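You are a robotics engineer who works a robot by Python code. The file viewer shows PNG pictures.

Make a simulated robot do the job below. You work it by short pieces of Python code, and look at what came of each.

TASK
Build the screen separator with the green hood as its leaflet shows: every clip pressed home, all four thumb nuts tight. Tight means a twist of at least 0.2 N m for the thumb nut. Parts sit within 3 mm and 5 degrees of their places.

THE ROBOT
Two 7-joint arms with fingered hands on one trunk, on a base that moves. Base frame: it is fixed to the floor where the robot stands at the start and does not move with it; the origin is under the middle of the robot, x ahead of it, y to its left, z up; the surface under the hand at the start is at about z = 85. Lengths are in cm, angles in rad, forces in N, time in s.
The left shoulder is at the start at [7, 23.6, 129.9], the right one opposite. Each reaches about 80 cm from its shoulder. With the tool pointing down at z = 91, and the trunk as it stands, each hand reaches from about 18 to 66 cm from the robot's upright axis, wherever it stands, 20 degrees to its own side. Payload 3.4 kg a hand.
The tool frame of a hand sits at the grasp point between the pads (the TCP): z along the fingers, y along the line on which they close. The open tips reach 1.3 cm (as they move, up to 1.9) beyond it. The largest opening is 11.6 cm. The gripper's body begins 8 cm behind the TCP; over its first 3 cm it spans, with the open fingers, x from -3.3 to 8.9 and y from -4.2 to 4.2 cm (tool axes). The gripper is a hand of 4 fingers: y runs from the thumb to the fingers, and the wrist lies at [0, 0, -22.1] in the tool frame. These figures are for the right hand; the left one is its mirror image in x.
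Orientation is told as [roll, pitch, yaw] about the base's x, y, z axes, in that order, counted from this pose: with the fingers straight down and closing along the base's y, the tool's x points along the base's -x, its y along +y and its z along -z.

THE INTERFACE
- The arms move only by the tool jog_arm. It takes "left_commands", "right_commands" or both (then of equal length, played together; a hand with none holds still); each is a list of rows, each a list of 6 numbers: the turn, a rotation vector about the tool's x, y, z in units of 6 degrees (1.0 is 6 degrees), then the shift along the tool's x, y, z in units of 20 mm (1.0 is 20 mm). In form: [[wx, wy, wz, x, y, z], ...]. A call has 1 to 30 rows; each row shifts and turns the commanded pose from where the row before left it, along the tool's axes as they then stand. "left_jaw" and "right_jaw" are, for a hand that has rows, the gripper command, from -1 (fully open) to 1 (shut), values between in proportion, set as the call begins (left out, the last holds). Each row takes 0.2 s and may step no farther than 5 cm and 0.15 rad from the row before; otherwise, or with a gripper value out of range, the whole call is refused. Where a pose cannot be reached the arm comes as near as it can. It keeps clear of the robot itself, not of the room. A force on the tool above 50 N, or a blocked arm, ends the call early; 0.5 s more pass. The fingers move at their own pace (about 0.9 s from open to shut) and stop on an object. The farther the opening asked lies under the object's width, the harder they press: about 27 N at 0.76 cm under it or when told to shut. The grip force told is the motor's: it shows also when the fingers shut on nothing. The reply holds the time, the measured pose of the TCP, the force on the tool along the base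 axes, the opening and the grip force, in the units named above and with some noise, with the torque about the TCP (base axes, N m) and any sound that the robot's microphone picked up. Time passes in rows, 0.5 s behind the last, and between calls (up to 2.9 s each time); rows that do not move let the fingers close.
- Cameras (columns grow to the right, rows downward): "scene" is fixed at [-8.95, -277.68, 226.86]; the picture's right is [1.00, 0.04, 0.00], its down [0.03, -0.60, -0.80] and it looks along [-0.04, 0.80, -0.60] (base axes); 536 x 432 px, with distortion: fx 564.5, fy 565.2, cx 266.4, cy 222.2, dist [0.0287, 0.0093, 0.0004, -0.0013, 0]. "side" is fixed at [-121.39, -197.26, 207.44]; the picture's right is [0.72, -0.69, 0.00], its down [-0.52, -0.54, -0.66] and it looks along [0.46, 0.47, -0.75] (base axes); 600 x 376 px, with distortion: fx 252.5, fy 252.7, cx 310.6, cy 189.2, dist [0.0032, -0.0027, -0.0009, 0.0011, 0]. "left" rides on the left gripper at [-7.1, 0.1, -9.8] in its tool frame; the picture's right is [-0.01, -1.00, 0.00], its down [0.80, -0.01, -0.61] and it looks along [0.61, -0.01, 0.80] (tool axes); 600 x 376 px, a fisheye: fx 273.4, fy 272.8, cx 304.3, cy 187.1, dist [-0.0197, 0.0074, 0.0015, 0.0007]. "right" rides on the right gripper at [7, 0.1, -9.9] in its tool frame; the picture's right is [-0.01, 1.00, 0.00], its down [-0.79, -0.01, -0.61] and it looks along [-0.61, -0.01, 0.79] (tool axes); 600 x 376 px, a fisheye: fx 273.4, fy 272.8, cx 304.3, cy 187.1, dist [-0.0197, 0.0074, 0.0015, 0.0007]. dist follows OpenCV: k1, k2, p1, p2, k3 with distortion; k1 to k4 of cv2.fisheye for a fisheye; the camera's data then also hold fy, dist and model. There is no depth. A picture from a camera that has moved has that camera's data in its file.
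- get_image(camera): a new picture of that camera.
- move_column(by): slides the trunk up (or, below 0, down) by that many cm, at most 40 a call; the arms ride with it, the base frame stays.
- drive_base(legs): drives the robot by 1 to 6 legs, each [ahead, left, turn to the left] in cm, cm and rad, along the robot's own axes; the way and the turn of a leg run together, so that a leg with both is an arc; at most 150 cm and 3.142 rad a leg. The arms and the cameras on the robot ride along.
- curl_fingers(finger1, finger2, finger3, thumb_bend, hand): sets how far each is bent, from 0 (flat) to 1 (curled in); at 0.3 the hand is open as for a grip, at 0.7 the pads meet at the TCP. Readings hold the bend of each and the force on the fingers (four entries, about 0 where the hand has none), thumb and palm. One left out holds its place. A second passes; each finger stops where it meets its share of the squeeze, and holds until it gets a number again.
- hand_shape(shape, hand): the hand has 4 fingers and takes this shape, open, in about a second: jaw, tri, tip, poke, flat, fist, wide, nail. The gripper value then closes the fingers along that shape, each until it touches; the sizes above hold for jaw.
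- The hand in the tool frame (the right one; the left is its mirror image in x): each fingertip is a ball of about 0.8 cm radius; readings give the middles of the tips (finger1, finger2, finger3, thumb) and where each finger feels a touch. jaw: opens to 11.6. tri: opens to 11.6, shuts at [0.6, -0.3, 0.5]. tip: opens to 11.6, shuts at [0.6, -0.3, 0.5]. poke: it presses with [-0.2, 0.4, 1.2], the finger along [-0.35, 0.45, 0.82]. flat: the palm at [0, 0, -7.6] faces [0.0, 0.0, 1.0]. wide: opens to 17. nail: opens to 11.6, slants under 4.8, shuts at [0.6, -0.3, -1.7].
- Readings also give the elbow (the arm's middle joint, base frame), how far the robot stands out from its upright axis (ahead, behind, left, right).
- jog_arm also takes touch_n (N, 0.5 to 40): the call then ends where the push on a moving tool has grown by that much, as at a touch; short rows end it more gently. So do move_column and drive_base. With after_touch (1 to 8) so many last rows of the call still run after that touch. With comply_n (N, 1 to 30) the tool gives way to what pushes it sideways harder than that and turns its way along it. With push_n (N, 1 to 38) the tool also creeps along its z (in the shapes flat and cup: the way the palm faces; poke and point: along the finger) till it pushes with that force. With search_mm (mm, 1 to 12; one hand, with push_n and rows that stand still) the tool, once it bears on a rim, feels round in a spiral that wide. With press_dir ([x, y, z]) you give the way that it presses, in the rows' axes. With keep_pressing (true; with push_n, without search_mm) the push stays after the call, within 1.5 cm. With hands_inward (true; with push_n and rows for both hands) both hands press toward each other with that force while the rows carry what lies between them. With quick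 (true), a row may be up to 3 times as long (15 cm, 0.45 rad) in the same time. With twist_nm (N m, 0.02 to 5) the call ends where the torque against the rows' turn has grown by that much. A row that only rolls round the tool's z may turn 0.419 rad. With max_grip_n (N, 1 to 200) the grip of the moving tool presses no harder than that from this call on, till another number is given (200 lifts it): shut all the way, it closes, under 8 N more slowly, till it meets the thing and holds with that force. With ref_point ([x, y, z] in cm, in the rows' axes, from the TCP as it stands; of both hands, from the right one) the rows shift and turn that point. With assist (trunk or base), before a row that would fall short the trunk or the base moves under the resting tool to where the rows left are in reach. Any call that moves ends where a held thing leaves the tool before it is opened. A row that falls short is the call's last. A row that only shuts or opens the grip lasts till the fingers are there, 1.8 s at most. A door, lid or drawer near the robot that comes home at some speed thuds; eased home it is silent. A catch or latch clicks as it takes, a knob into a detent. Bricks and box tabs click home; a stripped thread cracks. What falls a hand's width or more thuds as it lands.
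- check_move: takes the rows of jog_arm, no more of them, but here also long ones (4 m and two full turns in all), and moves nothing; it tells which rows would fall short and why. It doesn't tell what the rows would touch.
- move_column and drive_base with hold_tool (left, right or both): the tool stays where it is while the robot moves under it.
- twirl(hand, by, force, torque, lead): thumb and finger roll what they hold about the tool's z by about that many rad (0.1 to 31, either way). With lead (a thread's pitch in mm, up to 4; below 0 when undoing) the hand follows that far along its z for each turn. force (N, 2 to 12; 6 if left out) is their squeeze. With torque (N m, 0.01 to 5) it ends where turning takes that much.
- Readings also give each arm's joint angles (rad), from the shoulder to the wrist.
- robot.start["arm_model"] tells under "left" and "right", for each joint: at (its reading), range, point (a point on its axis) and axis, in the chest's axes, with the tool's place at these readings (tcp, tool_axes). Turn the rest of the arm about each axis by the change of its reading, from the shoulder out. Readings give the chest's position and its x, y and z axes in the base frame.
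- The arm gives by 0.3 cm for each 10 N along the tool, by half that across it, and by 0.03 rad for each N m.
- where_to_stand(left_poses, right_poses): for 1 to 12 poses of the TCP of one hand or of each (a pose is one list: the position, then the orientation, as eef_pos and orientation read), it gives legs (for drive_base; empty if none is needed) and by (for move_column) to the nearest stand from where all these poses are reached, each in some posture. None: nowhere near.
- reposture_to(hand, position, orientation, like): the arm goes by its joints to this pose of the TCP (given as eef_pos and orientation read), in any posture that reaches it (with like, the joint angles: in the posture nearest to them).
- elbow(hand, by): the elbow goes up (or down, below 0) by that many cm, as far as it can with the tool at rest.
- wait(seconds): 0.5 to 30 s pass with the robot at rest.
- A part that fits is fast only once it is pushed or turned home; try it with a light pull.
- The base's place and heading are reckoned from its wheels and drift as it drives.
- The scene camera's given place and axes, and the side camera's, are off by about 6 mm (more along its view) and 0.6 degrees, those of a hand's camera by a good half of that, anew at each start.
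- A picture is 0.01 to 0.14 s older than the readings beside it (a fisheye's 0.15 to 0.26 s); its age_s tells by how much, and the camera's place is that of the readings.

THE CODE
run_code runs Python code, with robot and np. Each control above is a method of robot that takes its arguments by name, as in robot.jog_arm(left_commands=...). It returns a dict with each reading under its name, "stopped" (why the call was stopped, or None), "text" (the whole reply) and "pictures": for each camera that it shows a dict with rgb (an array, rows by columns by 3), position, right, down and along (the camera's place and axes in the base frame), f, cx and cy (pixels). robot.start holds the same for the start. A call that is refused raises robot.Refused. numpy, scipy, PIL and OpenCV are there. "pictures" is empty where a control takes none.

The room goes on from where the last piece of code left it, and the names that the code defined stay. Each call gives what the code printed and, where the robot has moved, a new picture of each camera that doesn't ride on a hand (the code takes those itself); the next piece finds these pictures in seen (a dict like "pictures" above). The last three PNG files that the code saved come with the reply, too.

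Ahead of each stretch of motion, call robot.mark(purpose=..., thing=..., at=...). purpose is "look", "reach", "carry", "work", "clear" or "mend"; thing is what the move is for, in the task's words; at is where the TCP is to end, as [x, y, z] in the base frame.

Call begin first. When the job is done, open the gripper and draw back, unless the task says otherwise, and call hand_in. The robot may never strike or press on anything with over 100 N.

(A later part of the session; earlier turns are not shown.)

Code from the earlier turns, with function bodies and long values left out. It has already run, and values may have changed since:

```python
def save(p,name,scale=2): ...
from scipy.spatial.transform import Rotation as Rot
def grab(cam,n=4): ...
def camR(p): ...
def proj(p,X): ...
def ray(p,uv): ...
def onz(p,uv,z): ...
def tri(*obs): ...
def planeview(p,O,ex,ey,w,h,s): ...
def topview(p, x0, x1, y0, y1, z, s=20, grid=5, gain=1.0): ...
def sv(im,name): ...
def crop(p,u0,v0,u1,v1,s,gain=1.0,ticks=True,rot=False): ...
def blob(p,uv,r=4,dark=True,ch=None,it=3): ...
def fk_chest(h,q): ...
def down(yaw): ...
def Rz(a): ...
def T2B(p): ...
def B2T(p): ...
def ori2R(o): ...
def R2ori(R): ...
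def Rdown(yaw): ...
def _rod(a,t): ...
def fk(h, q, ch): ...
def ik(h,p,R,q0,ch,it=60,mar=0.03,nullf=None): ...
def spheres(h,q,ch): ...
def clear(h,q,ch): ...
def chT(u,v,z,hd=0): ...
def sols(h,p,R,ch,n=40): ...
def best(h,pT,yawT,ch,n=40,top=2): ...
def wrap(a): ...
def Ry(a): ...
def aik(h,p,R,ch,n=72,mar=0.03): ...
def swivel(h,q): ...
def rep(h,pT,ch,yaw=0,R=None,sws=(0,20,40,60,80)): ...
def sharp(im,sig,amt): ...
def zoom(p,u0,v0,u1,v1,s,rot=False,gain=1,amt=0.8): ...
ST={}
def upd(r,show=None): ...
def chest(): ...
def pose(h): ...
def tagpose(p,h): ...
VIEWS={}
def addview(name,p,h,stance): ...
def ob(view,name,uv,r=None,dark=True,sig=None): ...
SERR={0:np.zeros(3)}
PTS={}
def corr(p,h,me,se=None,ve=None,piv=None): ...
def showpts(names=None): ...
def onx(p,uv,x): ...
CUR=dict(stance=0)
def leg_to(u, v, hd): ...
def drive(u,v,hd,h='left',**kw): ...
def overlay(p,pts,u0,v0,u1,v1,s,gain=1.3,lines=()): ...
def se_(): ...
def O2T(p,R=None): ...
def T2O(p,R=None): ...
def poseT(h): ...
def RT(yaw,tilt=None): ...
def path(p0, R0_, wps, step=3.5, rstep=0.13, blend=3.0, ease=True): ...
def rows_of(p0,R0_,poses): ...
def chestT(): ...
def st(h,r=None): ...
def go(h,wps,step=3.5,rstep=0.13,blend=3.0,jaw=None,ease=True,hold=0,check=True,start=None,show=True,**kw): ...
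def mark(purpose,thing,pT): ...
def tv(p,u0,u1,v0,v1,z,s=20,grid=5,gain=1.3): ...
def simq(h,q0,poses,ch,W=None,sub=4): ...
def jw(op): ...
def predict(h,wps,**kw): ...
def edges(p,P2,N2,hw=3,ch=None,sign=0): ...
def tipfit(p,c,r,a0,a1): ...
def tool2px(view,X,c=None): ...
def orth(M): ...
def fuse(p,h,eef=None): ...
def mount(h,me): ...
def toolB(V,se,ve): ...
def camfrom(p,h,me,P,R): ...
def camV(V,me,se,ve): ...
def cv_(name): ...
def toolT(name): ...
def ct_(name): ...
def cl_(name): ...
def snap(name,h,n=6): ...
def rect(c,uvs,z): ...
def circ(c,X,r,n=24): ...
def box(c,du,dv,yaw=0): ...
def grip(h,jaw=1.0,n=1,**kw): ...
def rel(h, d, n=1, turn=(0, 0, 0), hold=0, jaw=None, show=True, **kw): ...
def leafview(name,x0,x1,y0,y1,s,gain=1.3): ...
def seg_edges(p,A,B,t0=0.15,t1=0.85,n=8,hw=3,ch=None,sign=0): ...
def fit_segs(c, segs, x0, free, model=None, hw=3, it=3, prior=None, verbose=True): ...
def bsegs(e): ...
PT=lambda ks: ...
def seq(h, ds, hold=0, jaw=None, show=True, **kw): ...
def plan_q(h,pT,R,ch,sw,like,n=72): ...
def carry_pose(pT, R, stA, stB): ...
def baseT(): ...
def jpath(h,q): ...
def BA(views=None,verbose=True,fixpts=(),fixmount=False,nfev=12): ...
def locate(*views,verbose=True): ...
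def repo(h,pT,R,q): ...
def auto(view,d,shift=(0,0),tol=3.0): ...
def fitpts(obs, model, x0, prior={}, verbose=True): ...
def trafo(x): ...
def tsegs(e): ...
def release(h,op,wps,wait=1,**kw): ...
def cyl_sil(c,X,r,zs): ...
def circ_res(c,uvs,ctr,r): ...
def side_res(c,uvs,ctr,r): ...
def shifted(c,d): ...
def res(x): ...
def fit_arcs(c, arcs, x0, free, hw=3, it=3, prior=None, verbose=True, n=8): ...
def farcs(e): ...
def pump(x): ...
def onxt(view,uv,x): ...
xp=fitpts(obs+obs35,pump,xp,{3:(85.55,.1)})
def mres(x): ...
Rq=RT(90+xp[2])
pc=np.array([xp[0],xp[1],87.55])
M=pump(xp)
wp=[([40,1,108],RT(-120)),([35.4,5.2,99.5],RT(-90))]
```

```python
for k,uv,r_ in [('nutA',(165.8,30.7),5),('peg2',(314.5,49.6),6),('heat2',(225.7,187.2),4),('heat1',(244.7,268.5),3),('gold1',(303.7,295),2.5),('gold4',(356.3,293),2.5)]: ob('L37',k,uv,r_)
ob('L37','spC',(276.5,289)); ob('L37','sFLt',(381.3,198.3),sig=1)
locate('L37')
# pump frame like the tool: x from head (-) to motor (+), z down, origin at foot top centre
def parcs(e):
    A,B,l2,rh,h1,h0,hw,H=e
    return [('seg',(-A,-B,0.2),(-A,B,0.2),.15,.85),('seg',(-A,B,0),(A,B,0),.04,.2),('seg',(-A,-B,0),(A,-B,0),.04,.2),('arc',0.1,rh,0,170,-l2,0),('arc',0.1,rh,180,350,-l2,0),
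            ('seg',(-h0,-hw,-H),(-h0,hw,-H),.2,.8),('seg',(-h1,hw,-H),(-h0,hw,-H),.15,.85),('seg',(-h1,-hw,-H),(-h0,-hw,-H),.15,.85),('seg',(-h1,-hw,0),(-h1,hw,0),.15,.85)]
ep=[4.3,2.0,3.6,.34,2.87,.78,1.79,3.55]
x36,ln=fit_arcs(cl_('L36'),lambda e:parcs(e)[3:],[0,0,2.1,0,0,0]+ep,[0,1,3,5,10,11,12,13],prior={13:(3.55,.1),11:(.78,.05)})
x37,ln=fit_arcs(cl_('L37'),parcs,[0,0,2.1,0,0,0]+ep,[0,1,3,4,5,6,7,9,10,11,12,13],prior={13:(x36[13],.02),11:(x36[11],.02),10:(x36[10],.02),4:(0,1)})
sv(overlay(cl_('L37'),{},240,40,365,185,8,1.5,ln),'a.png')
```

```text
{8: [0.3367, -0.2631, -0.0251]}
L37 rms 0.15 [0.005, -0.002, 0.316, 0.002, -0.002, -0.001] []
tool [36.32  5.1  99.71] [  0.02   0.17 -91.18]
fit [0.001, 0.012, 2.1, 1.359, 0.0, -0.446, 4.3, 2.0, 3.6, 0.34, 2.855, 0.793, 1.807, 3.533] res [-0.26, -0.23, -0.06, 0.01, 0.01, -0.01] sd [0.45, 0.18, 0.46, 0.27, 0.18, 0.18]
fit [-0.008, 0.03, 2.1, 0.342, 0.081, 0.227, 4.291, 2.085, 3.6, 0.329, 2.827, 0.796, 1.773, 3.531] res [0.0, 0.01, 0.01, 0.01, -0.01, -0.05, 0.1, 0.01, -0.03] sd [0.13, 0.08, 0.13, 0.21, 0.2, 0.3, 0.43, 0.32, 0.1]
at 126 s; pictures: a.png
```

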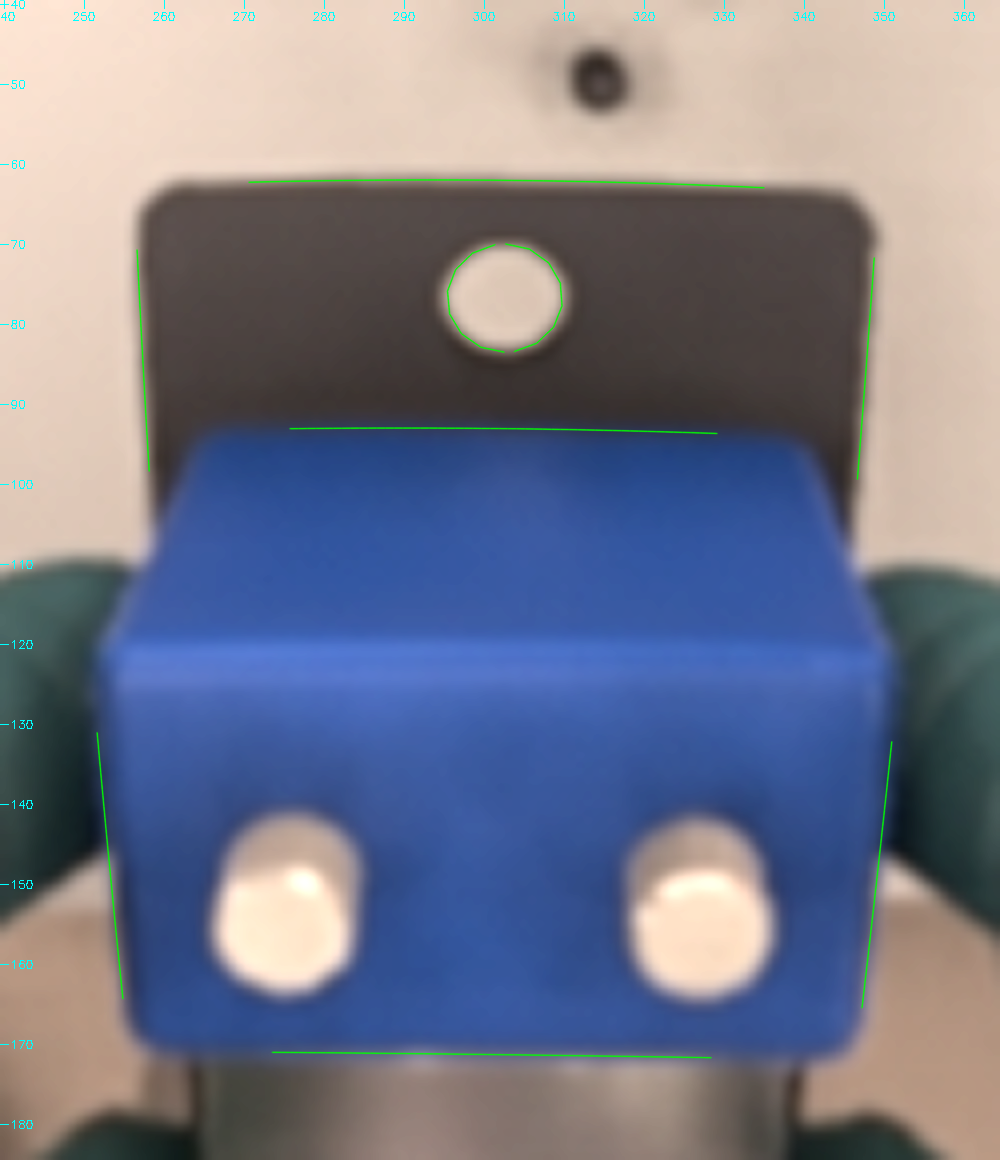

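```python
def part2tool(x,pt): return x[:3]+Rot.from_euler('xyz',np.radians(x[3:6])).as_matrix()@np.array(pt,float)
Rt=RT(-89.5); h2=part2tool(x37,[-3.6,0,.25]); tg=np.array([35.36,1.84,87.45])-Rt@h2; print(tg)
go('left',[(tg+[0,0,4],Rt),(tg,Rt)],start=toolT('L37'),step=2.5,blend=1.5,hold=2)
p=snap('L38','left'); sv(overlay(ct_('L38'),PT(PTS),120,0,480,315,4,1.3),'a.png'); sv(overlay(ct_('L38'),{'top':np.array([35.36,1.84,86.9]),'foot':np.array([35.36,1.84,86.02])},270,45,335,100,16,1.5),'b.png')
```

```text
[35.31  5.45 89.81]
left t 128.0 T [35.46  5.37 89.55] rpyT [ -0.23  -0.29 -89.45] F [ 0.44 -0.46  0.4 ] M [-0.09 -0.03  0.03] open 3.22 gf 27.1 ff [26.7, 24.3, 26.2, 0.1, 24.2, 0.1]
    q [ 1.54  1.43 -2.21  2.19  1.14 -1.04  1.47] sw 74 elbT [ 29.82  30.68 128.04] {'leaf': (18.8, 'hand'), 'wallL': (5.6, 'elbow'), 'wallB': (50.2, 'hand')} chestT [ -8.55  -3.94 130.13] hd -33.8
     ['left_mean force: [0.97, -0.88, -0.87]', 'left_touch: [[-1.9, 1.79, 0.42], [1.92, 1.67, 0.25], [1.84, -1.74, 0.32], [-1.91, -1.83, 0.31]]', 'right_mean force: [-0.37, 0.32, 0.2]', "left joints allow a turn about the tool's z of: [4.538, -1.396]"]
at 128 s; pictures: scene, side, a.png, b.png
```

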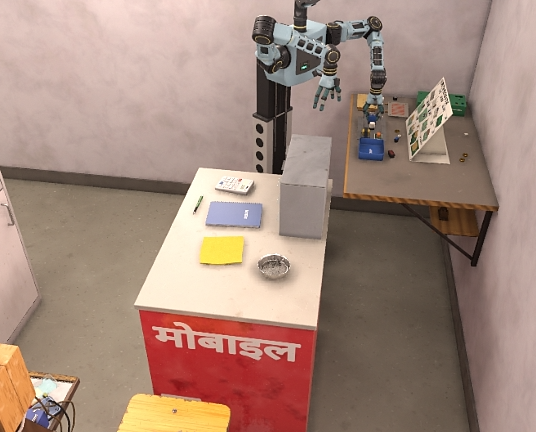

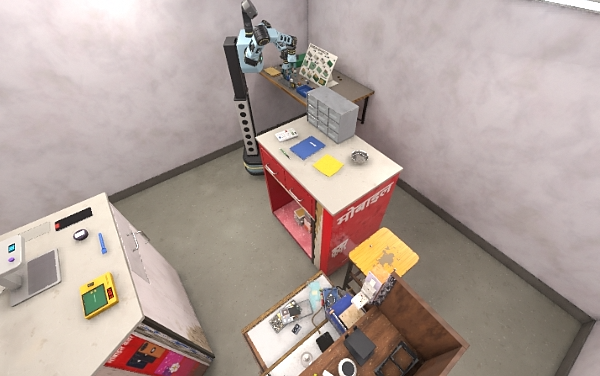

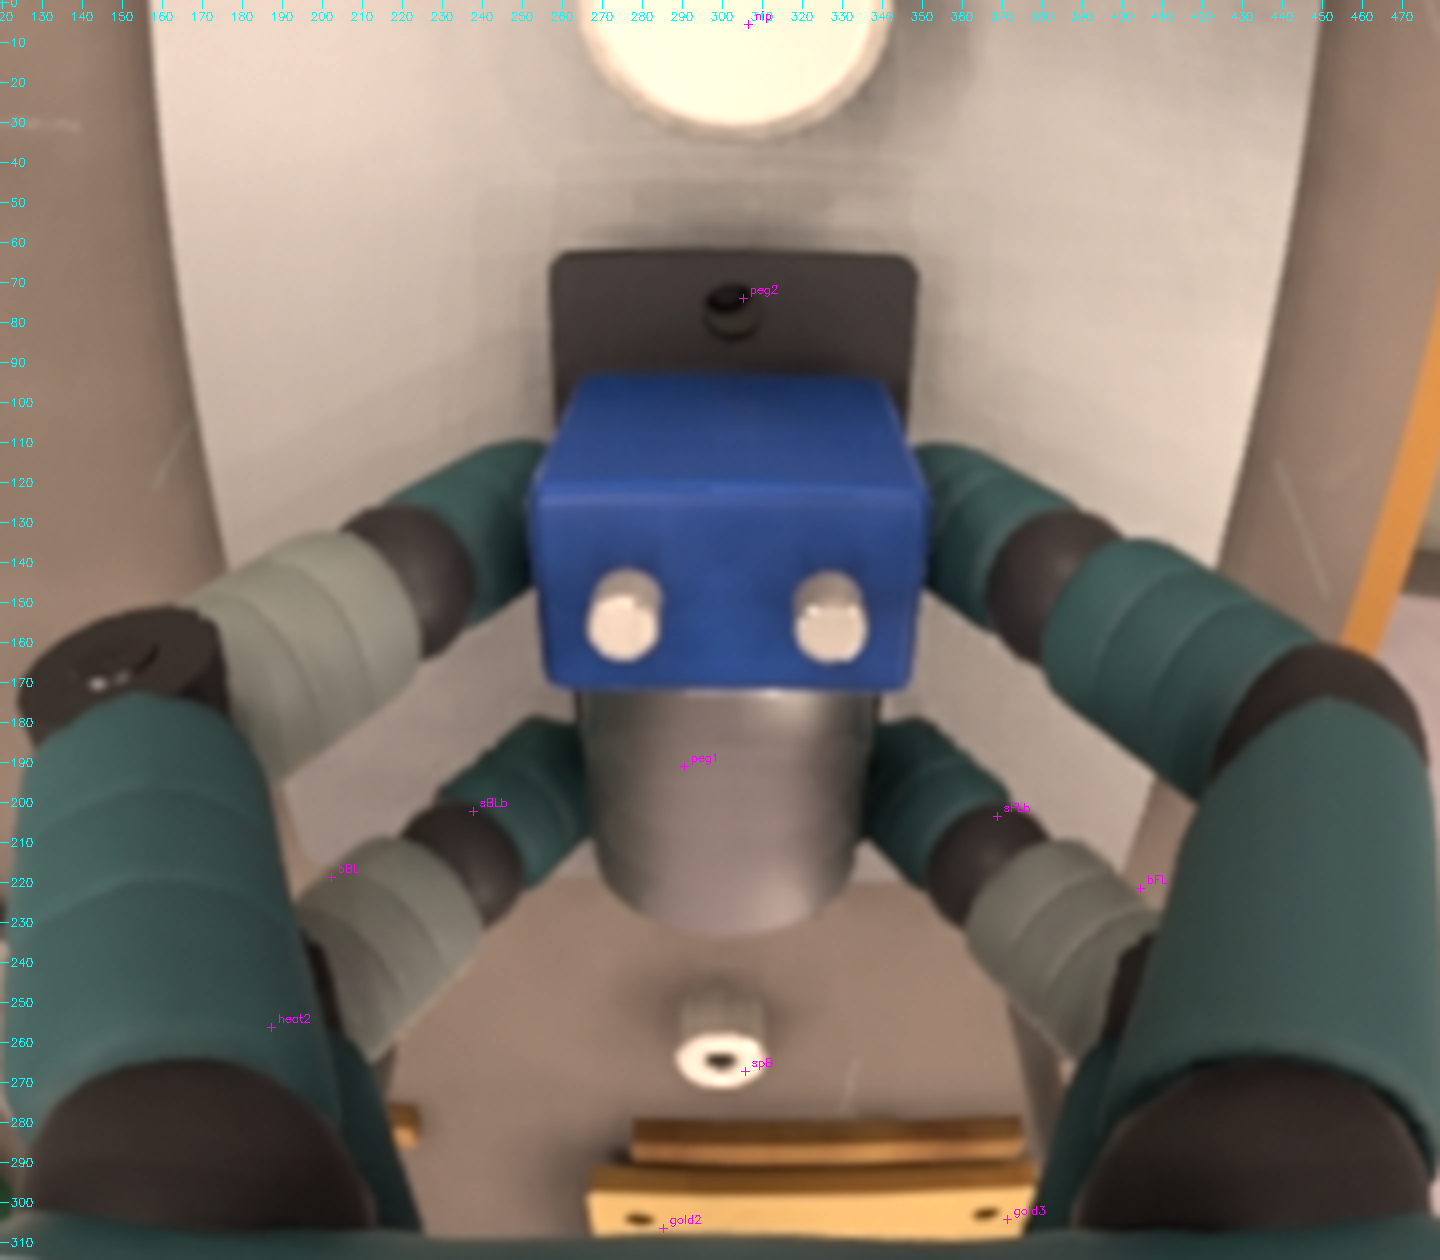

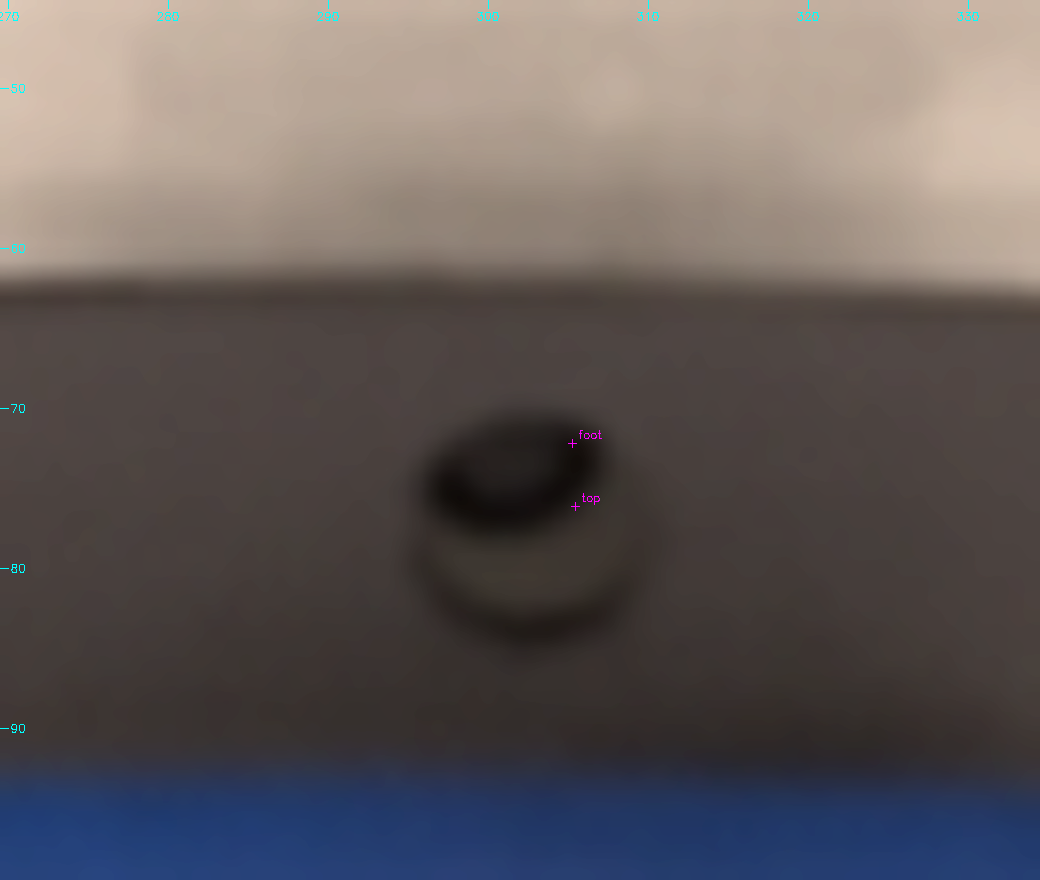

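```python
for k,uv,r_ in [('spB',(299.7,264.6),4.5),('gold2',(279.2,304),4),('gold3',(366,302.8),4)]: ob('L38',k,uv,r_)
PTS['peg2top']=T2B([35.36,1.84,86.9]); ob('L38','peg2top',(301.2,72.5),sig=.7)
SERR[9]=SERR[8].copy(); CUR['stance']=9; VIEWS['L38']['stance']=9
locate('L38')
c=ct_('L38'); P,R=toolT('L38')
def psegs(e): return [('seg',(7.4,-13,0),(7.4,12,0),.55,.72),('seg',(-7.4,-13,0),(-7.4,12,0),.55,.72)]
for nm,uvs in [('back edge',[(157,5),(160,50),(176,138)]),('front edge',[(449.5,5),(441,70),(424,138)]),('left edge',[(255,219),(350,219.7)])]:
    E,m=edges(c,np.array(uvs,float),np.array([[1,0]]*3 if nm!='left edge' else [[0,1]]*2,float),3); print(nm,[onz(c,e,86.02).round(2).tolist() for e in E])
print('filter',onz(c,(303.6,34.5),89.4),onz(c,(264,0),89.4),onz(c,(342.5,0),89.4))
x38,ln=fit_arcs(cl_('L38'),lambda e:[a for i,a in enumerate(parcs(e)) if i not in (3,4)],x37,[0,1,3,4,5]); print('hole2',P+R@part2tool(x38,[-3.6,0,.25]),'hole1',P+R@part2tool(x38,[3.6,.8,.25]))
```

```text
{9: [0.0904, 0.0293, -0.0101]}
L38 rms 0.45 [-0.002, 0.002, 0.094, 0.002, 0.002, 0.001] [('peg2top', [-0.9, -0.8])]
tool [35.16  5.58 89.62] [ -0.36  -0.23 -88.62]
back edge [[42.82, -2.14, 86.02], [42.81, 0.41, 86.02], [42.79, 5.83, 86.02]]
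front edge [[27.84, -2.61, 86.02], [27.84, 1.15, 86.02], [27.83, 5.43, 86.02]]
left edge [[38.32, 12.39, 86.02], [31.56, 12.36, 86.02]]
filter [35.28 -0.21 89.4 ] [36.74 -1.55 89.4 ] [33.94 -1.64 89.4 ]
fit [-0.026, 0.026, 2.1, 0.177, -0.514, 0.215, 4.291, 2.085, 3.6, 0.329, 2.827, 0.796, 1.773, 3.531] res [0.15, 0.11, -0.11, 0.04, 0.11, -0.14, -0.25] sd [0.13, 0.15, 0.1, 0.29, 0.31, 0.29, 0.09]
hole2 [35.25  1.94 87.31] hole1 [35.9   9.16 87.21]
at 128 s; pictures: none, as the robot has not moved
```

```python
mark('work','pump',[35.33,5.46,88.4])
r=seq('left',[([.15,-.10,.12],[0,0,-.85])]+[[0,0,-.15]]*11,touch_n=5,hold=0)
p=snap('L39','left'); sv(crop(p,270,45,335,100,16,1.5),'b.png')
```

```text
left t 131.0 T [35.33  5.56 88.42] rpyT [ -0.34  -0.52 -89.16] F [0.38 0.24 0.6 ] M [-0.1  -0.01  0.02] open 3.22 gf 27.2 ff [27.4, 24.3, 26.2, 0.1, 25.5, 0.0]
    q [ 1.48  1.41 -2.17  2.16  1.13 -1.01  1.47] sw 73 elbT [ 29.67  30.81 127.42] {'leaf': (18.4, 'hand'), 'wallL': (5.8, 'elbow'), 'wallB': (50.4, 'hand')} chestT [ -8.87  -4.29 129.84] hd -32.9
    STOPPED: stopped in row 12 (left hand): the force on the tool changed by as much as was asked; the commanded pose now lies on the row's line, as far along as the tool got
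     ['left_touch: [[-1.88, 1.79, 0.42], [1.99, 1.75, 0.34], [1.94, -1.65, 0.24], [-1.87, -1.83, 0.33]]', "left joints allow a turn about the tool's z of: [4.538, -1.571]", "stopped in row 12 (left hand): the force on the tool changed by as much as was asked; the commanded pose now lies on the row's line, as far along as the tool got"]
at 131 s; pictures: scene, side, b.png
```

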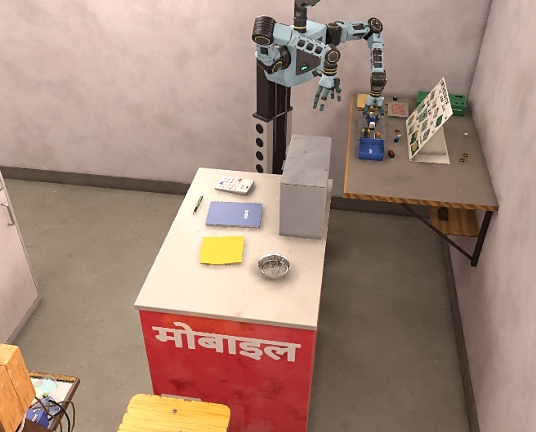

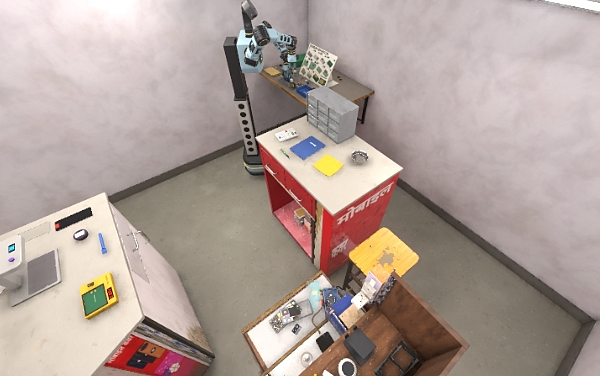

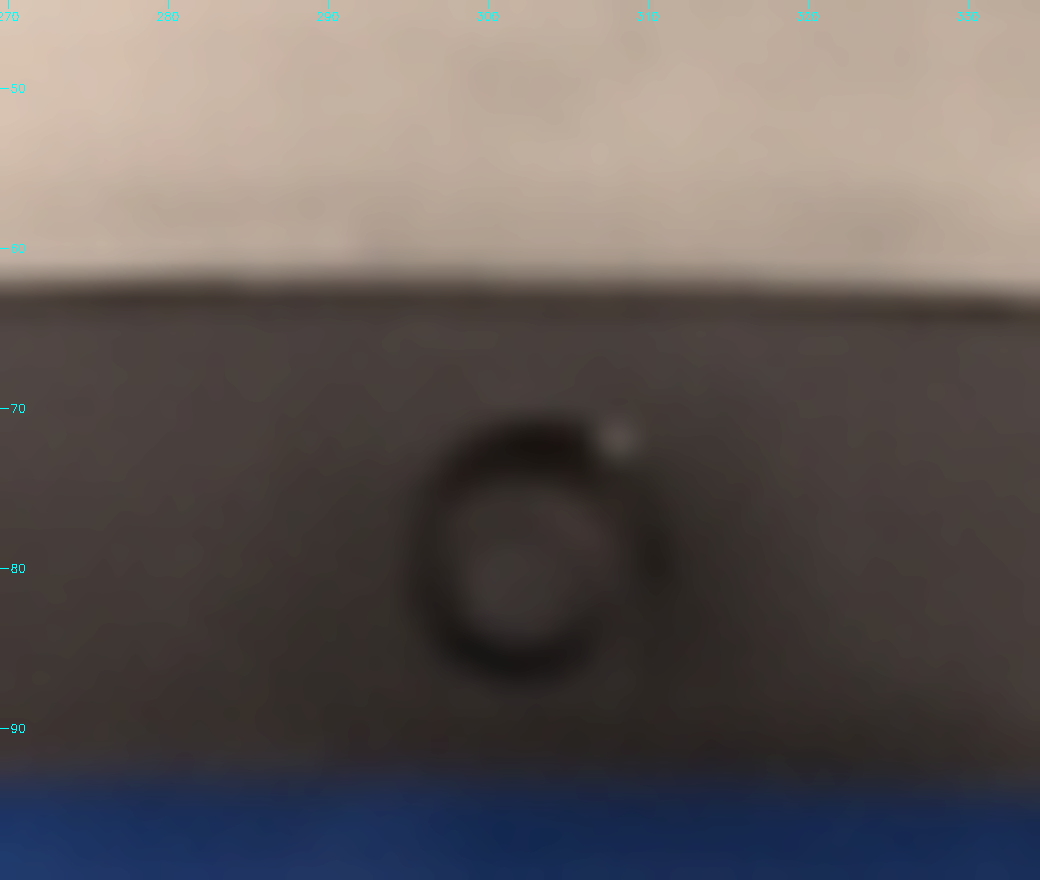

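```python
r=seq('left',[([0,0,-.2],[0,0,0]),[0,0,-.2]],hold=6,push_n=18)
p=snap('L40','left'); sv(crop(p,240,40,365,185,6,1.5),'b.png')
```

```text
left t 132.7 T [35.24  5.44 88.26] rpyT [ -0.06  -0.69 -89.33] F [ 0.14  3.63 16.4 ] M [-0.23 -0.01 -0.03] open 3.28 gf 26.9 ff [29.1, 24.7, 25.1, 0.1, 28.4, 0.0]
    q [ 1.47  1.4  -2.17  2.15  1.13 -1.    1.46] sw 73 elbT [ 29.77  30.29 127.53] {'leaf': (18.3, 'hand'), 'wallL': (5.9, 'elbow'), 'wallB': (50.4, 'hand')} chestT [ -8.91  -4.24 129.77] hd -32.9
     ['left_mean force: [1.03, 3.44, 17.19]', 'left_touch: [[-1.92, 1.81, 0.4], [1.83, 1.68, 0.32], [1.93, -1.55, 0.24], [-1.93, -1.73, 0.32]]', 'right_mean force: [0.04, -0.09, 0.19]', "left joints allow a turn about the tool's z of: [4.538, -1.396]"]
at 133 s; pictures: scene, side, b.png
```

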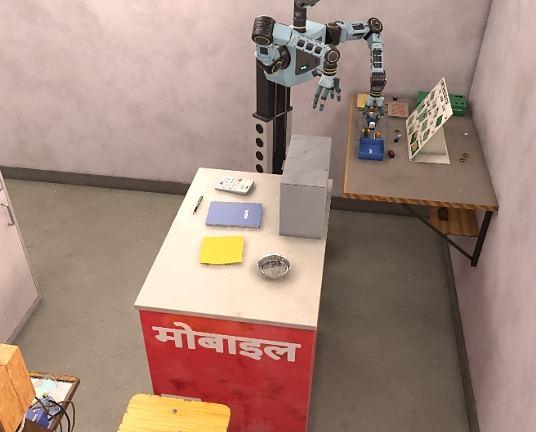

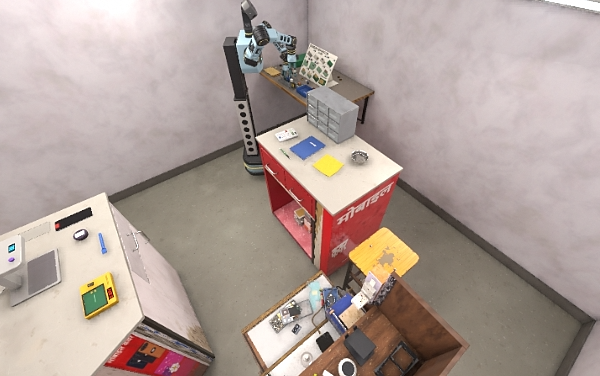

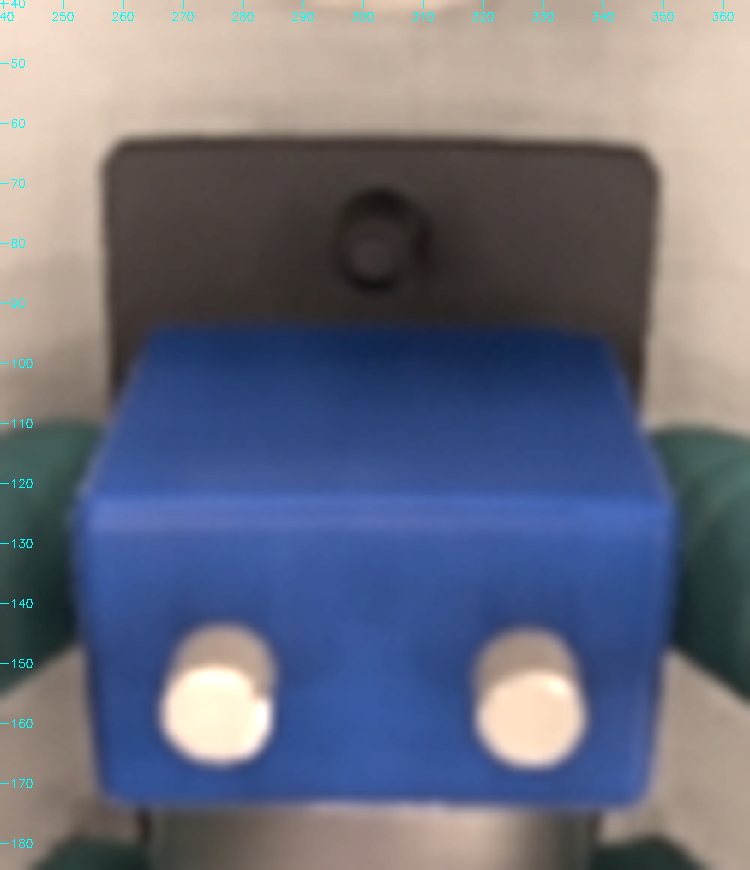

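```python
ob('L40','spB',proj(cv_('L40'),PTS['spB']),4.5); locate('L38','L40')
P,R=toolT('L40')
x40,ln=fit_arcs(cl_('L40'),lambda e:[a for i,a in enumerate(parcs(e)) if i not in (3,4)],x37,[0,1,2,3,4,5])
print('head end',P+R@part2tool(x40,[-4.3,0,0]),'motor end',P+R@part2tool(x40,[4.3,0,0]))
x36b,ln=fit_arcs(cl_('L36'),lambda e:[a for i,a in enumerate(parcs(e)) if i not in (0,1,2)],x37,[0,1,2,3,4,5]); P6,R6=toolT('L36'); print('on table',P6+R6@part2tool(x36b,[-4.3,0,0]),P6+R6@part2tool(x36b,[4.3,0,0]))
for v in ['L36','L37','L38','L39','L40']:
    p=VIEWS[v]['p']; E,m=edges(p,np.array([[302,62.5],[302,93],[302,172],[302,233.5]]),np.array([[0,1.]]*4),3); print(v,E[:,1],blob(p,(276,156),10,False),blob(p,(327,156),10,False))
sv(crop(VIEWS['L40']['p'],120,0,480,315,4,1.3),'a.png')
```

```text
{9: [0.0995, 0.0692, -0.0094]}
L38 rms 0.47 [-0.005, -0.027, 0.088, 0.002, 0.002, 0.0] [('peg2top', [-0.8, -0.9])]
L40 rms 0.02 [0.005, 0.027, 0.042, 0.001, -0.0, -0.0] []
tool [35.23  5.47 88.29] [ -0.07  -0.67 -89.27]
fit [-0.03, 0.028, 1.981, -0.018, -0.495, 0.316, 4.291, 2.085, 3.6, 0.329, 2.827, 0.796, 1.773, 3.531] res [0.16, 0.0, 0.0, -0.03, -0.05, 0.04, -0.17] sd [0.12, 0.13, 0.14, 0.29, 0.25, 0.18, 0.07]
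head end [35.29  1.12 86.4 ] motor end [35.23  9.71 86.22]
fit [-0.056, 0.022, 1.901, 1.294, 0.913, -0.212, 4.291, 2.085, 3.6, 0.329, 2.827, 0.796, 1.773, 3.531] res [-0.4, -0.28, -0.17, 0.01, -0.01, 0.35] sd [0.51, 0.36, 0.59, 0.21, 0.19, 0.18]
on table [80.11 -7.64 85.44] [ 83.3  -15.63  85.57]
L36 [ 60.8  93.  171.5 232.7] [272.16 157.35] [324.61 157.94]
L37 [ 62.1  93.1 171.2 235.7] [275.   154.92] [327.29 155.19]
L38 [ 61.6  93.2 171.7 233.9] [275.21 155.8 ] [327.54 157.04]
L39 [ 62.   93.4 171.7 234.2] [276.48 155.72] [328.92 156.8 ]
L40 [ 62.1  93.7 173.3 234.9] [275.88 158.03] [328.2  158.86]
at 133 s; pictures: a.png
```

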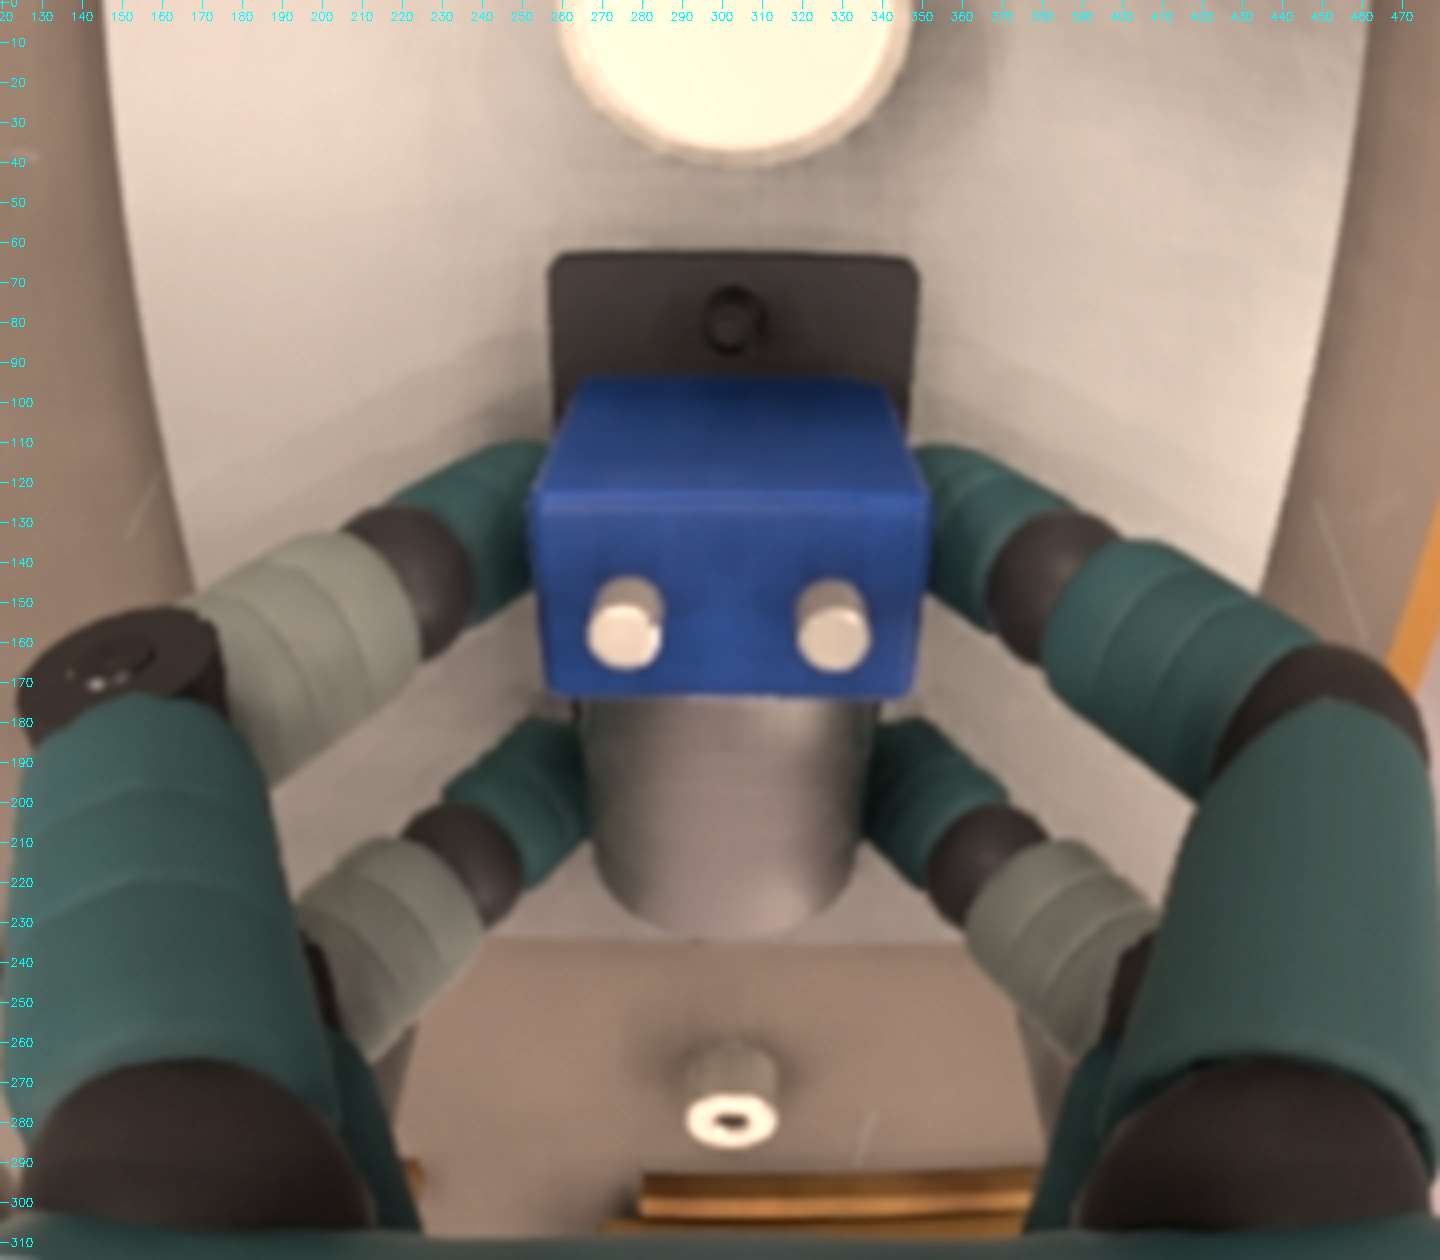

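```python
r=seq('left',[([0,.04,0],[.4,0,0])]*2,hold=6,push_n=26)
```

```text
left t 134.5 T [35.22  5.48 88.24] rpyT [  0.11  -0.06 -89.35] F [ 0.81  2.9  24.2 ] M [-0.34  0.04 -0.03] open 3.3 gf 26.8 ff [30.0, 25.4, 24.4, 0.1, 29.9, 0.0]
    q [ 1.47  1.39 -2.17  2.15  1.13 -1.01  1.47] sw 72 elbT [ 29.83  30.43 127.76] {'leaf': (18.4, 'hand'), 'wallL': (6.2, 'elbow'), 'wallB': (50.6, 'hand')} chestT [ -9.06  -4.34 129.81] hd -32.9
     ['left_mean force: [1.51, 3.01, 24.1]', 'left_touch: [[-1.98, 1.83, 0.34], [1.9, 1.7, 0.29], [1.91, -1.57, 0.3], [-1.87, -1.76, 0.33]]', 'right_mean force: [-0.05, 0.1, 0.14]', "left joints allow a turn about the tool's z of: [4.538, -1.396]"]
at 135 s; pictures: scene, side
```

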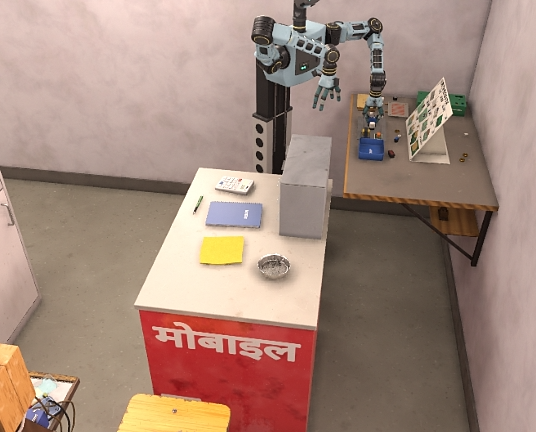

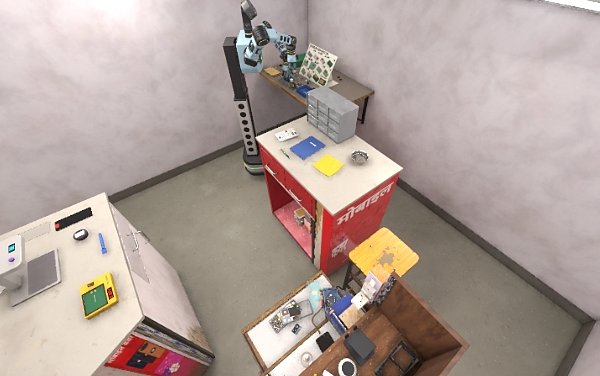

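```python
mark('clear','pump',[36,2,103])
r=seq('left',[([0,.02,.42],[-.4,0,0])]*2,show=False)
p0,Rr=poseT('left'); wps=[(p0+[0,0,8],Rr),([36,2,103],RT(-85))]
rows=[[0]*6]+rows_of(p0,Rr,path(p0,Rr,wps))+[[0]*6]*2
r=upd(robot.jog_arm(left_commands=rows,left_jaw=jw(5.5)),'left')
p=snap('L41','left'); sv(overlay(ct_('L41'),PT(PTS),200,0,420,220,6,1.4),'a.png')
```

```text
left t 139.8 T [ 35.93   1.94 102.83] rpyT [  0.06   0.11 -85.11] F [ 0.39  0.14 -0.7 ] M [ 0.01 -0.05  0.01] open 5.54 gf 0.0 ff [0.0, 0.0, 0.0, 0.0, 0.0, 0.0]
    q [ 1.68  1.47 -1.86  2.33  1.45 -1.43  1.52] sw 86 elbT [ 28.7   31.46 129.63] {'leaf': (25.0, 'hand'), 'wallL': (4.9, 'elbow'), 'wallB': (49.6, 'hand')} chestT [ -8.69  -4.28 129.72] hd -32.9
     ['left_mean force: [0.22, 0.24, 0.16]', 'right_mean force: [-0.15, 0.03, -0.04]', "left joints allow a turn about the tool's z of: [4.538, -1.396]"]
at 140 s; pictures: scene, side, a.png
```

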